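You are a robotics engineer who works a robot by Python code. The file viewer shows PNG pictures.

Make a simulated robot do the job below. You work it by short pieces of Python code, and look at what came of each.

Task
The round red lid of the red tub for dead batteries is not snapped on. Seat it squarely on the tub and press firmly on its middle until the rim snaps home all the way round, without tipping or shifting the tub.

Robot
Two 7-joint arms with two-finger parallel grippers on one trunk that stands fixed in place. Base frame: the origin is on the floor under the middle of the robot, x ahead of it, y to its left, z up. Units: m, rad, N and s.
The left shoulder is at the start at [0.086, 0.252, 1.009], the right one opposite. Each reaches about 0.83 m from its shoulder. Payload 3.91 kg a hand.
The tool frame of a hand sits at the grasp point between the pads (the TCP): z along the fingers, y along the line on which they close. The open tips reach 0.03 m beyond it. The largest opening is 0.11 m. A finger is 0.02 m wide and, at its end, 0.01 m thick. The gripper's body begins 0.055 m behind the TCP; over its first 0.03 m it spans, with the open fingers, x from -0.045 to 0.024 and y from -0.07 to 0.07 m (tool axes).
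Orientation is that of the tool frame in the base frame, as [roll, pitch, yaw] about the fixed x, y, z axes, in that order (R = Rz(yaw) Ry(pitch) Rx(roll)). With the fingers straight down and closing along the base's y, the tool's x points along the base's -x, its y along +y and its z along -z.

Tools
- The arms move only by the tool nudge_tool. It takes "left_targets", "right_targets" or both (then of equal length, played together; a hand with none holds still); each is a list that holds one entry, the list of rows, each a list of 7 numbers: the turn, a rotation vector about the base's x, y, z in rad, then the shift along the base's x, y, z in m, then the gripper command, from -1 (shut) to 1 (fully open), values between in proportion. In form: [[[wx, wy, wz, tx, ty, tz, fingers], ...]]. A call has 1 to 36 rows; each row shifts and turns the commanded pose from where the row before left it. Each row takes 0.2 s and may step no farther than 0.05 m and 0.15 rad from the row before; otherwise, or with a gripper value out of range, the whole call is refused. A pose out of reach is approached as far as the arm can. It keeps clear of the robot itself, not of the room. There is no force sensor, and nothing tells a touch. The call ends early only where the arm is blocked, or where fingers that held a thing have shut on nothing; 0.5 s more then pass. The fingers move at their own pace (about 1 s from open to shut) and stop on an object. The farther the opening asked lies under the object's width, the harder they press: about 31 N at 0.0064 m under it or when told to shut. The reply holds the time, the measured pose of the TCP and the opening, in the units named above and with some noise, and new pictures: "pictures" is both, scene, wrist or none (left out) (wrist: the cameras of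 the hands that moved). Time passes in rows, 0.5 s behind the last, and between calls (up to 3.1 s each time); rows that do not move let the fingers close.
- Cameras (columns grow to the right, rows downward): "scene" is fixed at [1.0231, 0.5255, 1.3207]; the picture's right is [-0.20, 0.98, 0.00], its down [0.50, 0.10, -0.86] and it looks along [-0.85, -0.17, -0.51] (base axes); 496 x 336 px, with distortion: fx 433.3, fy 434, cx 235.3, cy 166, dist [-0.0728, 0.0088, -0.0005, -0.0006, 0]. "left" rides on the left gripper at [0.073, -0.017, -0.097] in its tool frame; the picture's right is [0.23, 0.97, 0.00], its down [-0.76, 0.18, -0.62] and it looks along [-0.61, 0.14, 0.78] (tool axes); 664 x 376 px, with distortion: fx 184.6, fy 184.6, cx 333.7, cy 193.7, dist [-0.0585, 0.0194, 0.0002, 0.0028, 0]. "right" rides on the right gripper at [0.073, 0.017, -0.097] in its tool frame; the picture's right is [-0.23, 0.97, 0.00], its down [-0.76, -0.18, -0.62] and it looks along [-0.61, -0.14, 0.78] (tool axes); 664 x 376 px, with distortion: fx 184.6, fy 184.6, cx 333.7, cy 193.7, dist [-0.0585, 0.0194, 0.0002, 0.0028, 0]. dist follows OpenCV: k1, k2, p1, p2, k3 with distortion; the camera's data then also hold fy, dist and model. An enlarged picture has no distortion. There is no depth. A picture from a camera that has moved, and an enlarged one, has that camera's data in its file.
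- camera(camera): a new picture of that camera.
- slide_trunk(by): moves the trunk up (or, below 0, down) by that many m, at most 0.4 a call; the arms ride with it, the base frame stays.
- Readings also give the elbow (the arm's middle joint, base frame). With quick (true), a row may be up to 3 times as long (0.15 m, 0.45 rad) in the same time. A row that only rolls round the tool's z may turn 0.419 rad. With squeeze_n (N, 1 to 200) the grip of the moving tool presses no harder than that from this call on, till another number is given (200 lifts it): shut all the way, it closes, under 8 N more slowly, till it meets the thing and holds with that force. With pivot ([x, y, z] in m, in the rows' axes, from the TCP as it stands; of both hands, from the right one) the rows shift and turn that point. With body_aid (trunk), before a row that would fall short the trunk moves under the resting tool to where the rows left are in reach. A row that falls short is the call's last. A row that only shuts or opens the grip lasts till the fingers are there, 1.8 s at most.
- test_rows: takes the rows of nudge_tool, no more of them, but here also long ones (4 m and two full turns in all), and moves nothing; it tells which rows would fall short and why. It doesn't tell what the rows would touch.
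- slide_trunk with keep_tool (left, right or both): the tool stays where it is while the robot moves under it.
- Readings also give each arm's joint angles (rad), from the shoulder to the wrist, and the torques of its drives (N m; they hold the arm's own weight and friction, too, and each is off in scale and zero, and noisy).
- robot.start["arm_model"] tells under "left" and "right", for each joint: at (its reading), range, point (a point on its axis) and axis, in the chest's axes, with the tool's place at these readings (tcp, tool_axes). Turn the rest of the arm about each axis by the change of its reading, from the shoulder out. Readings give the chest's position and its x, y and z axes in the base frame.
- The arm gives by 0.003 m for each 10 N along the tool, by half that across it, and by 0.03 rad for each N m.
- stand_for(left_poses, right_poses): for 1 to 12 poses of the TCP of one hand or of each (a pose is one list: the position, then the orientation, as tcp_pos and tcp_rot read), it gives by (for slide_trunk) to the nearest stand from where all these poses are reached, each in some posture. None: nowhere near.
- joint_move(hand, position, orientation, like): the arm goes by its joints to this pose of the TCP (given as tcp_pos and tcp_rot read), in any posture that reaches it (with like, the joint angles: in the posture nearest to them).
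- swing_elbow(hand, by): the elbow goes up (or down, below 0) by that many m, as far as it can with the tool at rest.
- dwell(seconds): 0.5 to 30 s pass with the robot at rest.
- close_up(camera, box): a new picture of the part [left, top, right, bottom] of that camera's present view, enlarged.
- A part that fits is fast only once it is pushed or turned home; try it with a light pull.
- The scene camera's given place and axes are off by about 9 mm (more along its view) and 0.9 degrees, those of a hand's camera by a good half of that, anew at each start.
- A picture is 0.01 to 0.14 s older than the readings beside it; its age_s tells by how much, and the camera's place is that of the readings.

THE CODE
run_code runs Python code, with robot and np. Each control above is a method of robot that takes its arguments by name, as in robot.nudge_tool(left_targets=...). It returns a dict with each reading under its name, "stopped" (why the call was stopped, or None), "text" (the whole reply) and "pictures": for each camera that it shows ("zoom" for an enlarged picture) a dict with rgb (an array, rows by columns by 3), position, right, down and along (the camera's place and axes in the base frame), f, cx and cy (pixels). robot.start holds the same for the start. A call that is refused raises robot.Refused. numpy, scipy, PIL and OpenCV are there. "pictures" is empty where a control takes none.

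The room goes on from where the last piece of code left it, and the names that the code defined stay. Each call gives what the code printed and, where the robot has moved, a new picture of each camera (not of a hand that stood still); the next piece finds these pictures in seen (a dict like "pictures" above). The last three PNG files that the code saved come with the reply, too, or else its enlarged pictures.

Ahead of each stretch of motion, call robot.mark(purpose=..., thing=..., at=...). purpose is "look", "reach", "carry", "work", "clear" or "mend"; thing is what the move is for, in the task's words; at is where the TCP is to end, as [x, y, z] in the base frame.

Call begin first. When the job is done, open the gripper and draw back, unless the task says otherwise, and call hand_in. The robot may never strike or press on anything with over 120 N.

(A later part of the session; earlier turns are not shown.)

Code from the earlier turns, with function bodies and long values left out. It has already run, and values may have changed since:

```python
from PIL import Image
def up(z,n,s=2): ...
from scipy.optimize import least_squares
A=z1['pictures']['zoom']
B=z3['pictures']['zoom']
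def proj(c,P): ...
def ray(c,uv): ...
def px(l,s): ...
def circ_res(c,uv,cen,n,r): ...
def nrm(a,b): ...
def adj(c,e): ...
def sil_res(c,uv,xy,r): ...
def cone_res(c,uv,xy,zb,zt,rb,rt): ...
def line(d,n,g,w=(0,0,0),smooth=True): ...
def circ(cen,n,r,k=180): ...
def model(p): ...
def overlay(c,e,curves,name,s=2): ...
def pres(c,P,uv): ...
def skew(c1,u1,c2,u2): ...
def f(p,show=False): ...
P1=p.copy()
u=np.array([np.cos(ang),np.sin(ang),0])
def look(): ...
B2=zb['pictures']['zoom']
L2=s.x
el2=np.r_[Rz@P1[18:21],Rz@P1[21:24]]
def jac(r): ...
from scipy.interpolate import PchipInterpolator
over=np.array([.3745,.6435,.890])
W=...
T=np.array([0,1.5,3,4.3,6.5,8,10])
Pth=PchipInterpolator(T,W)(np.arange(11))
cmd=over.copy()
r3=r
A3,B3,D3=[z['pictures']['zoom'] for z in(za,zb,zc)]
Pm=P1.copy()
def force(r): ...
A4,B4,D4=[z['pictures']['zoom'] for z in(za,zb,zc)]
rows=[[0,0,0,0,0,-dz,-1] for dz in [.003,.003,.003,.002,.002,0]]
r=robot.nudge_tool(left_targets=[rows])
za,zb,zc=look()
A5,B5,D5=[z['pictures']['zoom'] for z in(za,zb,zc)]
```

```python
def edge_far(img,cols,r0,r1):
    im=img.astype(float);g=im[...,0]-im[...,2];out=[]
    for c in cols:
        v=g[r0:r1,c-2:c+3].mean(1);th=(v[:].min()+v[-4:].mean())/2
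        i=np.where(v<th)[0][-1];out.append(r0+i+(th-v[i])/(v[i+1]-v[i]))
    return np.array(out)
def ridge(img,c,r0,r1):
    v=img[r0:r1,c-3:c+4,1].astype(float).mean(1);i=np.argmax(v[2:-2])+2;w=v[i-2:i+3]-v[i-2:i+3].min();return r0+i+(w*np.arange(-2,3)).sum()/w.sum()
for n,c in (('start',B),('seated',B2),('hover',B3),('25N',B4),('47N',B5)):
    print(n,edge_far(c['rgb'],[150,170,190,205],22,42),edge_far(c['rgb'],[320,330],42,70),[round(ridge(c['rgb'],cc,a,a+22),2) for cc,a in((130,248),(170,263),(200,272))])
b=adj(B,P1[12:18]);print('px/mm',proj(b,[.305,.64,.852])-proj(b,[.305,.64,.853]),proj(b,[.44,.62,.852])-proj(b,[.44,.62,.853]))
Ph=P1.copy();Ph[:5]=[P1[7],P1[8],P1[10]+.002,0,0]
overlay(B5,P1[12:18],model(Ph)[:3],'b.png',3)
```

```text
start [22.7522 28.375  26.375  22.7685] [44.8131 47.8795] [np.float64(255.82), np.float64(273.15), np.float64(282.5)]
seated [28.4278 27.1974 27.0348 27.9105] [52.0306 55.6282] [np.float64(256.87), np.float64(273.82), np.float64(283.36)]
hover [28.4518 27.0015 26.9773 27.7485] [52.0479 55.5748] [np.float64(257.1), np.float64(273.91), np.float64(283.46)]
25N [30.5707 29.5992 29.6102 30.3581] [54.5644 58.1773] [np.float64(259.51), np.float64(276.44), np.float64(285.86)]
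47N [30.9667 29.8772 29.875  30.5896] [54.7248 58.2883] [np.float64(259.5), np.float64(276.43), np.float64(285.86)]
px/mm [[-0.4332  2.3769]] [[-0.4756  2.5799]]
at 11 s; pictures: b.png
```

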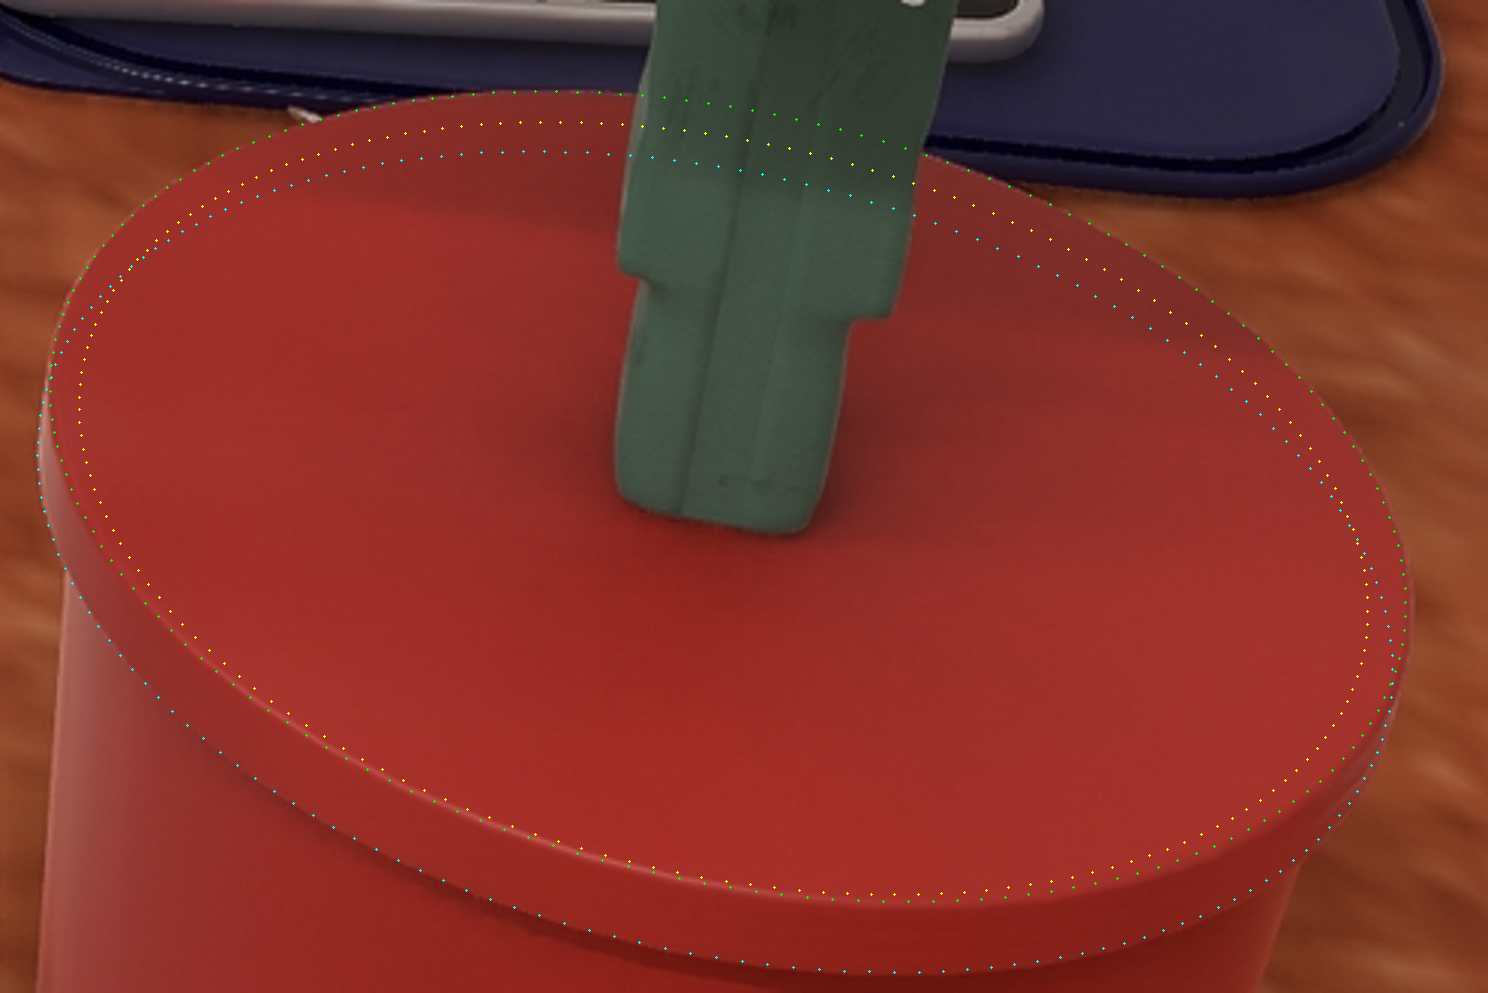

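```python
robot.mark(purpose='clear',thing='red lid',at=[.375,.643,.912])
rows=[[0,0,0,0,0,dz,-1] for dz in [.005,.009,.012,.015,.014]]
r=robot.nudge_tool(left_targets=[rows]);print(r['text'],r['stopped']);r6=r
za,zb,zc=look();A6,B6,D6=[z['pictures']['zoom'] for z in(za,zb,zc)]
for n,c in (('hover',B3),('47N',B5),('free',B6)):
    print(n,edge_far(c['rgb'],[150,170,190,205],22,42),edge_far(c['rgb'],[320,330],42,70),[round(float(ridge(c['rgb'],cc,a,a+22)),2) for cc,a in((130,248),(170,263),(200,272))])
overlay(B6,P1[12:18],model(Ph)[:2],'b.png',3);overlay(A6,P1[12:18],model(Ph),'a.png',3)
```

```text
clock: 12.1
left_tcp_pos: [0.3749, 0.6438, 0.912]
left_tcp_rot: [-3.139, 0.003, 3.006]
left_finger_gap: 0.0
left_joint angles: [1.29, 1.773, -0.572, 1.573, 1.733, -1.681, -0.244]
left_joint torques: [6.09, 14.41, 8.81, -1.74, 0.01, 0.06, 0.06]
left_elbow: [0.0742, 0.5785, 1.0634]
right_tcp_pos: [0.4224, 0.086, 1.0476]
right_tcp_rot: [3.141, 0.002, 3.14]
right_finger_gap: 0.1102
right_joint angles: [2.552, -0.059, -1.276, 1.393, -1.244, 1.885, -1.581]
right_joint torques: [21.19, 3.85, 9.89, -1.12, 0.12, -0.23, -0.17]
right_elbow: [0.3918, -0.2057, 1.1318]
left joints allow a turn about the tool's z of: [2.618, -3.316]
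trunk travel left (down, up): [-0.269, 0.245]
chest position: [0.0705, 0.0002, 1.0193]
chest axes: [[0.8162, 0.0, -0.5778], [0.0, 1.0, 0.0], [0.5778, 0.0, 0.8162]] None
hover [28.4518 27.0015 26.9773 27.7485] [52.0479 55.5748] [257.1, 273.91, 283.46]
47N [30.9667 29.8772 29.875  30.5896] [54.7248 58.2883] [259.5, 276.43, 285.86]
free [30.2205 29.2591 29.2182 29.8529] [53.9666 57.4971] [258.83, 275.81, 285.39]
at 12 s; pictures: scene, right, left, b.png, a.png
```

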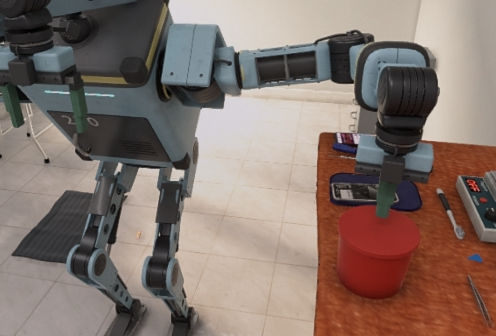

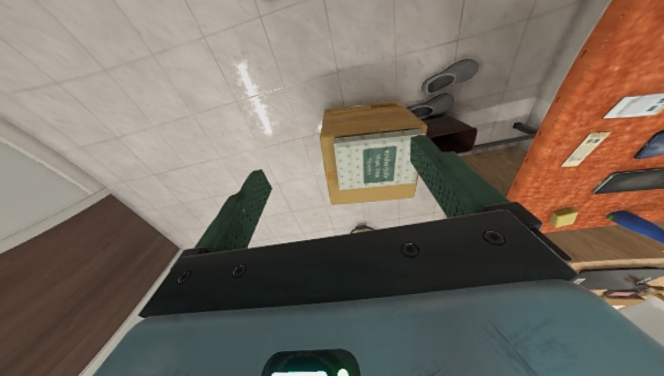

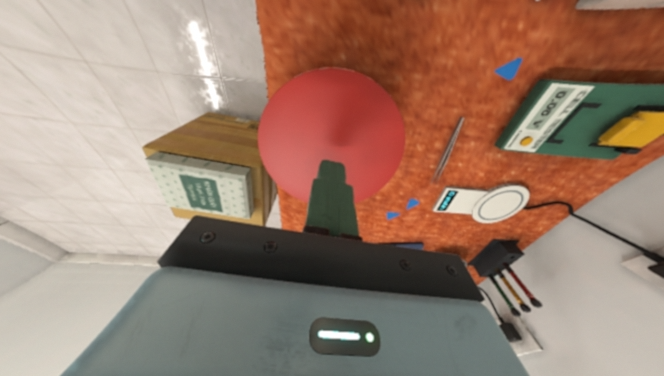

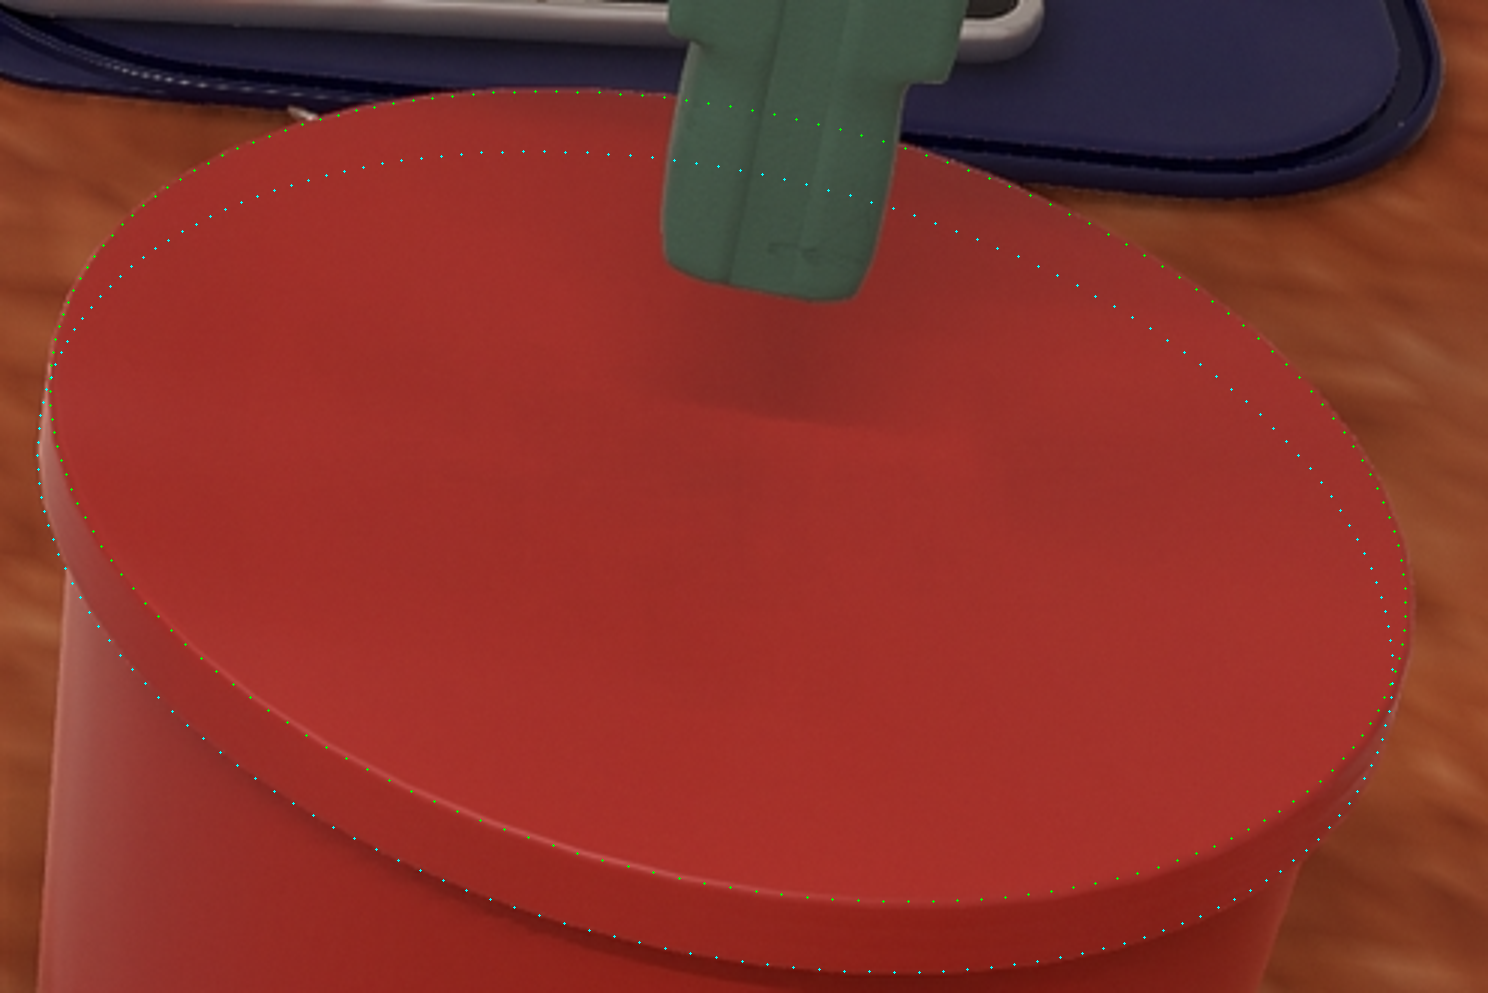

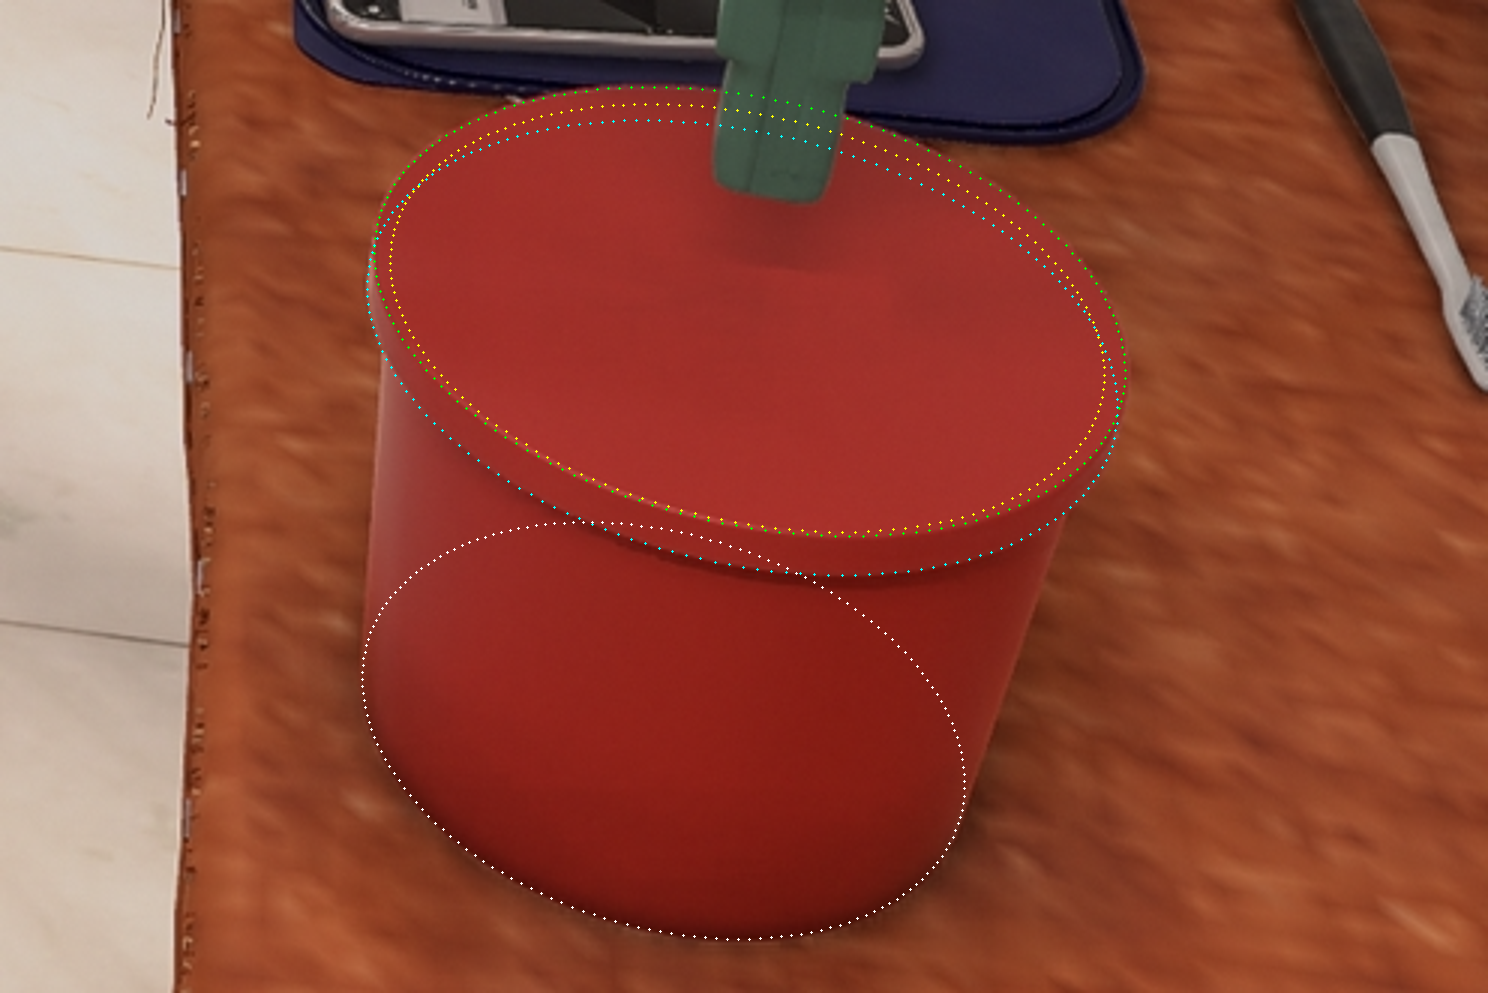

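```python
from scipy.ndimage import map_coordinates, gaussian_filter
def edges(c,cen,angs,kind):
    im=c['rgb'].astype(float);S=im.sum(2)+1
    ch=np.stack([gaussian_filter(im[...,k]/S,.7) for k in range(3)],-1);out=[]
    for a in np.radians(angs):
        rr=np.linspace(.064,.076,121);P=cen+rr[:,None]*[np.cos(a),np.sin(a),0];uv=proj(c,P)
        if uv.min()<2 or uv[:,0].max()>im.shape[1]-3 or uv[:,1].max()>im.shape[0]-3: out.append([np.nan]*2);continue
        v=np.stack([map_coordinates(ch[...,k],uv[:,::-1].T,order=3) for k in range(3)],-1)
        g=np.linalg.norm(np.gradient(v,axis=0),axis=1);out.append(uv[np.argmax(g)])
    return np.array(out)
cen=np.array([.375,.6432,.8525])
angD=np.r_[np.arange(-110,-30,4),np.arange(20,100,4)];angB=np.r_[np.arange(135,152,2),np.arange(188,222,2)]
E3=edges(adj(D3,el2),cen,angD,0);E6=edges(adj(D6,el2),cen,angD,0);ok=~np.isnan(E3[:,0]+E6[:,0]);print(ok.sum())
for n,Bk,Dk,Ek in(('before',B3,D3,E3),('after',B6,D6,E6)):
    b=adj(Bk,P1[12:18]);d=adj(Dk,el2);eb=edges(b,cen,angB,0)
    s=least_squares(lambda q:np.r_[circ_res(b,eb,q,nrm(0,0),.0697),circ_res(d,Ek[ok],q,nrm(0,0),.0697)],cen,x_scale=.01,loss='soft_l1',f_scale=.3)
    print(n,s.x*1000,np.median(np.abs(s.fun)))
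```

```text
38
before [377.0669 642.531  855.1297] 0.1785496068588543
after [375.215  642.4015 853.3211] 0.2706398474852081
at 12 s; pictures: none, as the robot has not moved
```

```python
here=np.array(r6['left_tcp_pos']);goal=np.array([.365,.56,1.03])
robot.mark(purpose='clear',thing='red lid',at=goal.tolist())
r=robot.nudge_tool(left_targets=[line(goal-here,7,1)]);print(r['text'],r['stopped'])
za=robot.close_up(camera='scene',box=[328,196,428,304]);zb=robot.close_up(camera='scene',box=[336,200,424,260]);zc=robot.close_up(camera='left',box=[310,70,470,190])
c=zb['pictures']['zoom'];print(edge_far(c['rgb'],[150,170,190,205],22,42),edge_far(c['rgb'],[320,330],42,70),[round(float(ridge(c['rgb'],cc,a,a+22)),2) for cc,a in((130,248),(170,263),(200,272))])
Image.fromarray(np.hstack([A['rgb'],za['pictures']['zoom']['rgb']])).save('a.png');up(zc,'c.png',2)
```

```text
clock: 13.9
left_tcp_pos: [0.3658, 0.5582, 1.0292]
left_tcp_rot: [-3.141, 0.001, 3.006]
left_finger_gap: 0.1094
left_joint angles: [0.977, 2.026, -0.143, 1.716, 2.035, -1.74, -0.068]
left_joint torques: [6.39, 14.43, 7.4, -3.85, -0.03, 0.07, 0.09]
left_elbow: [0.0621, 0.5544, 1.154]
right_tcp_pos: [0.4224, 0.0859, 1.0472]
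right_tcp_rot: [3.141, 0.002, 3.14]
right_finger_gap: 0.1102
right_joint angles: [2.546, -0.059, -1.279, 1.396, -1.246, 1.881, -1.58]
right_joint torques: [21.38, 4.37, 10.02, -1.18, 0.1, -0.2, -0.18]
right_elbow: [0.3907, -0.2032, 1.1351]
left joints allow a turn about the tool's z of: [2.967, -3.316]
trunk travel left (down, up): [-0.269, 0.245]
chest position: [0.0694, 0.0005, 1.0218]
chest axes: [[0.8172, 0.0, -0.5763], [0.0, 1.0, 0.0001], [0.5763, -0.0001, 0.8172]] None
[30.1088 29.019  29.0289 29.686 ] [53.898  57.4886] [258.78, 275.79, 285.37]
at 14 s; pictures: scene, left, a.png, c.png
```

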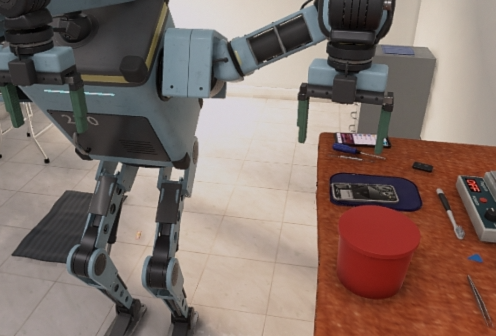

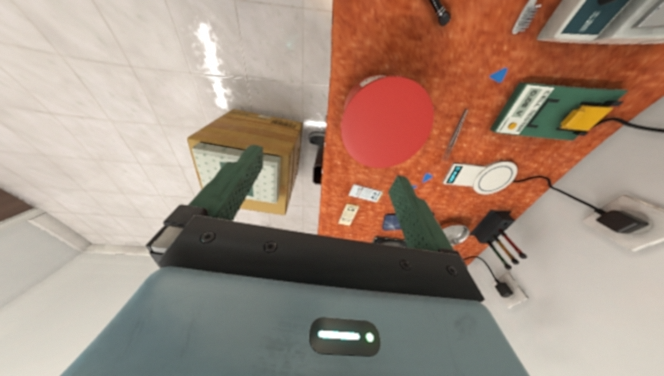

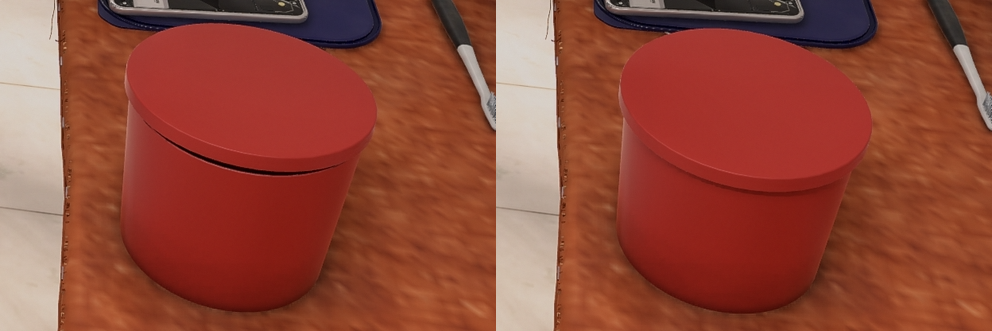

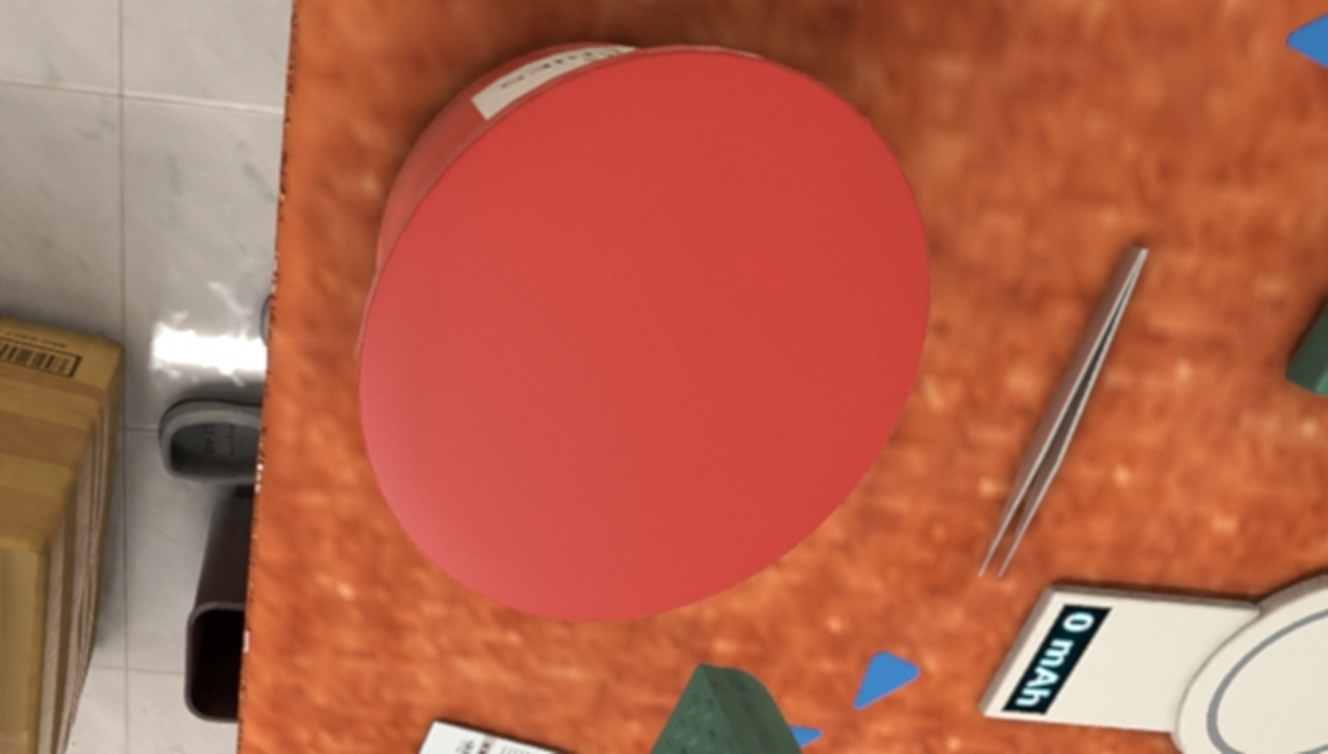

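Request:
hand_in()

```text
Handed in.
```

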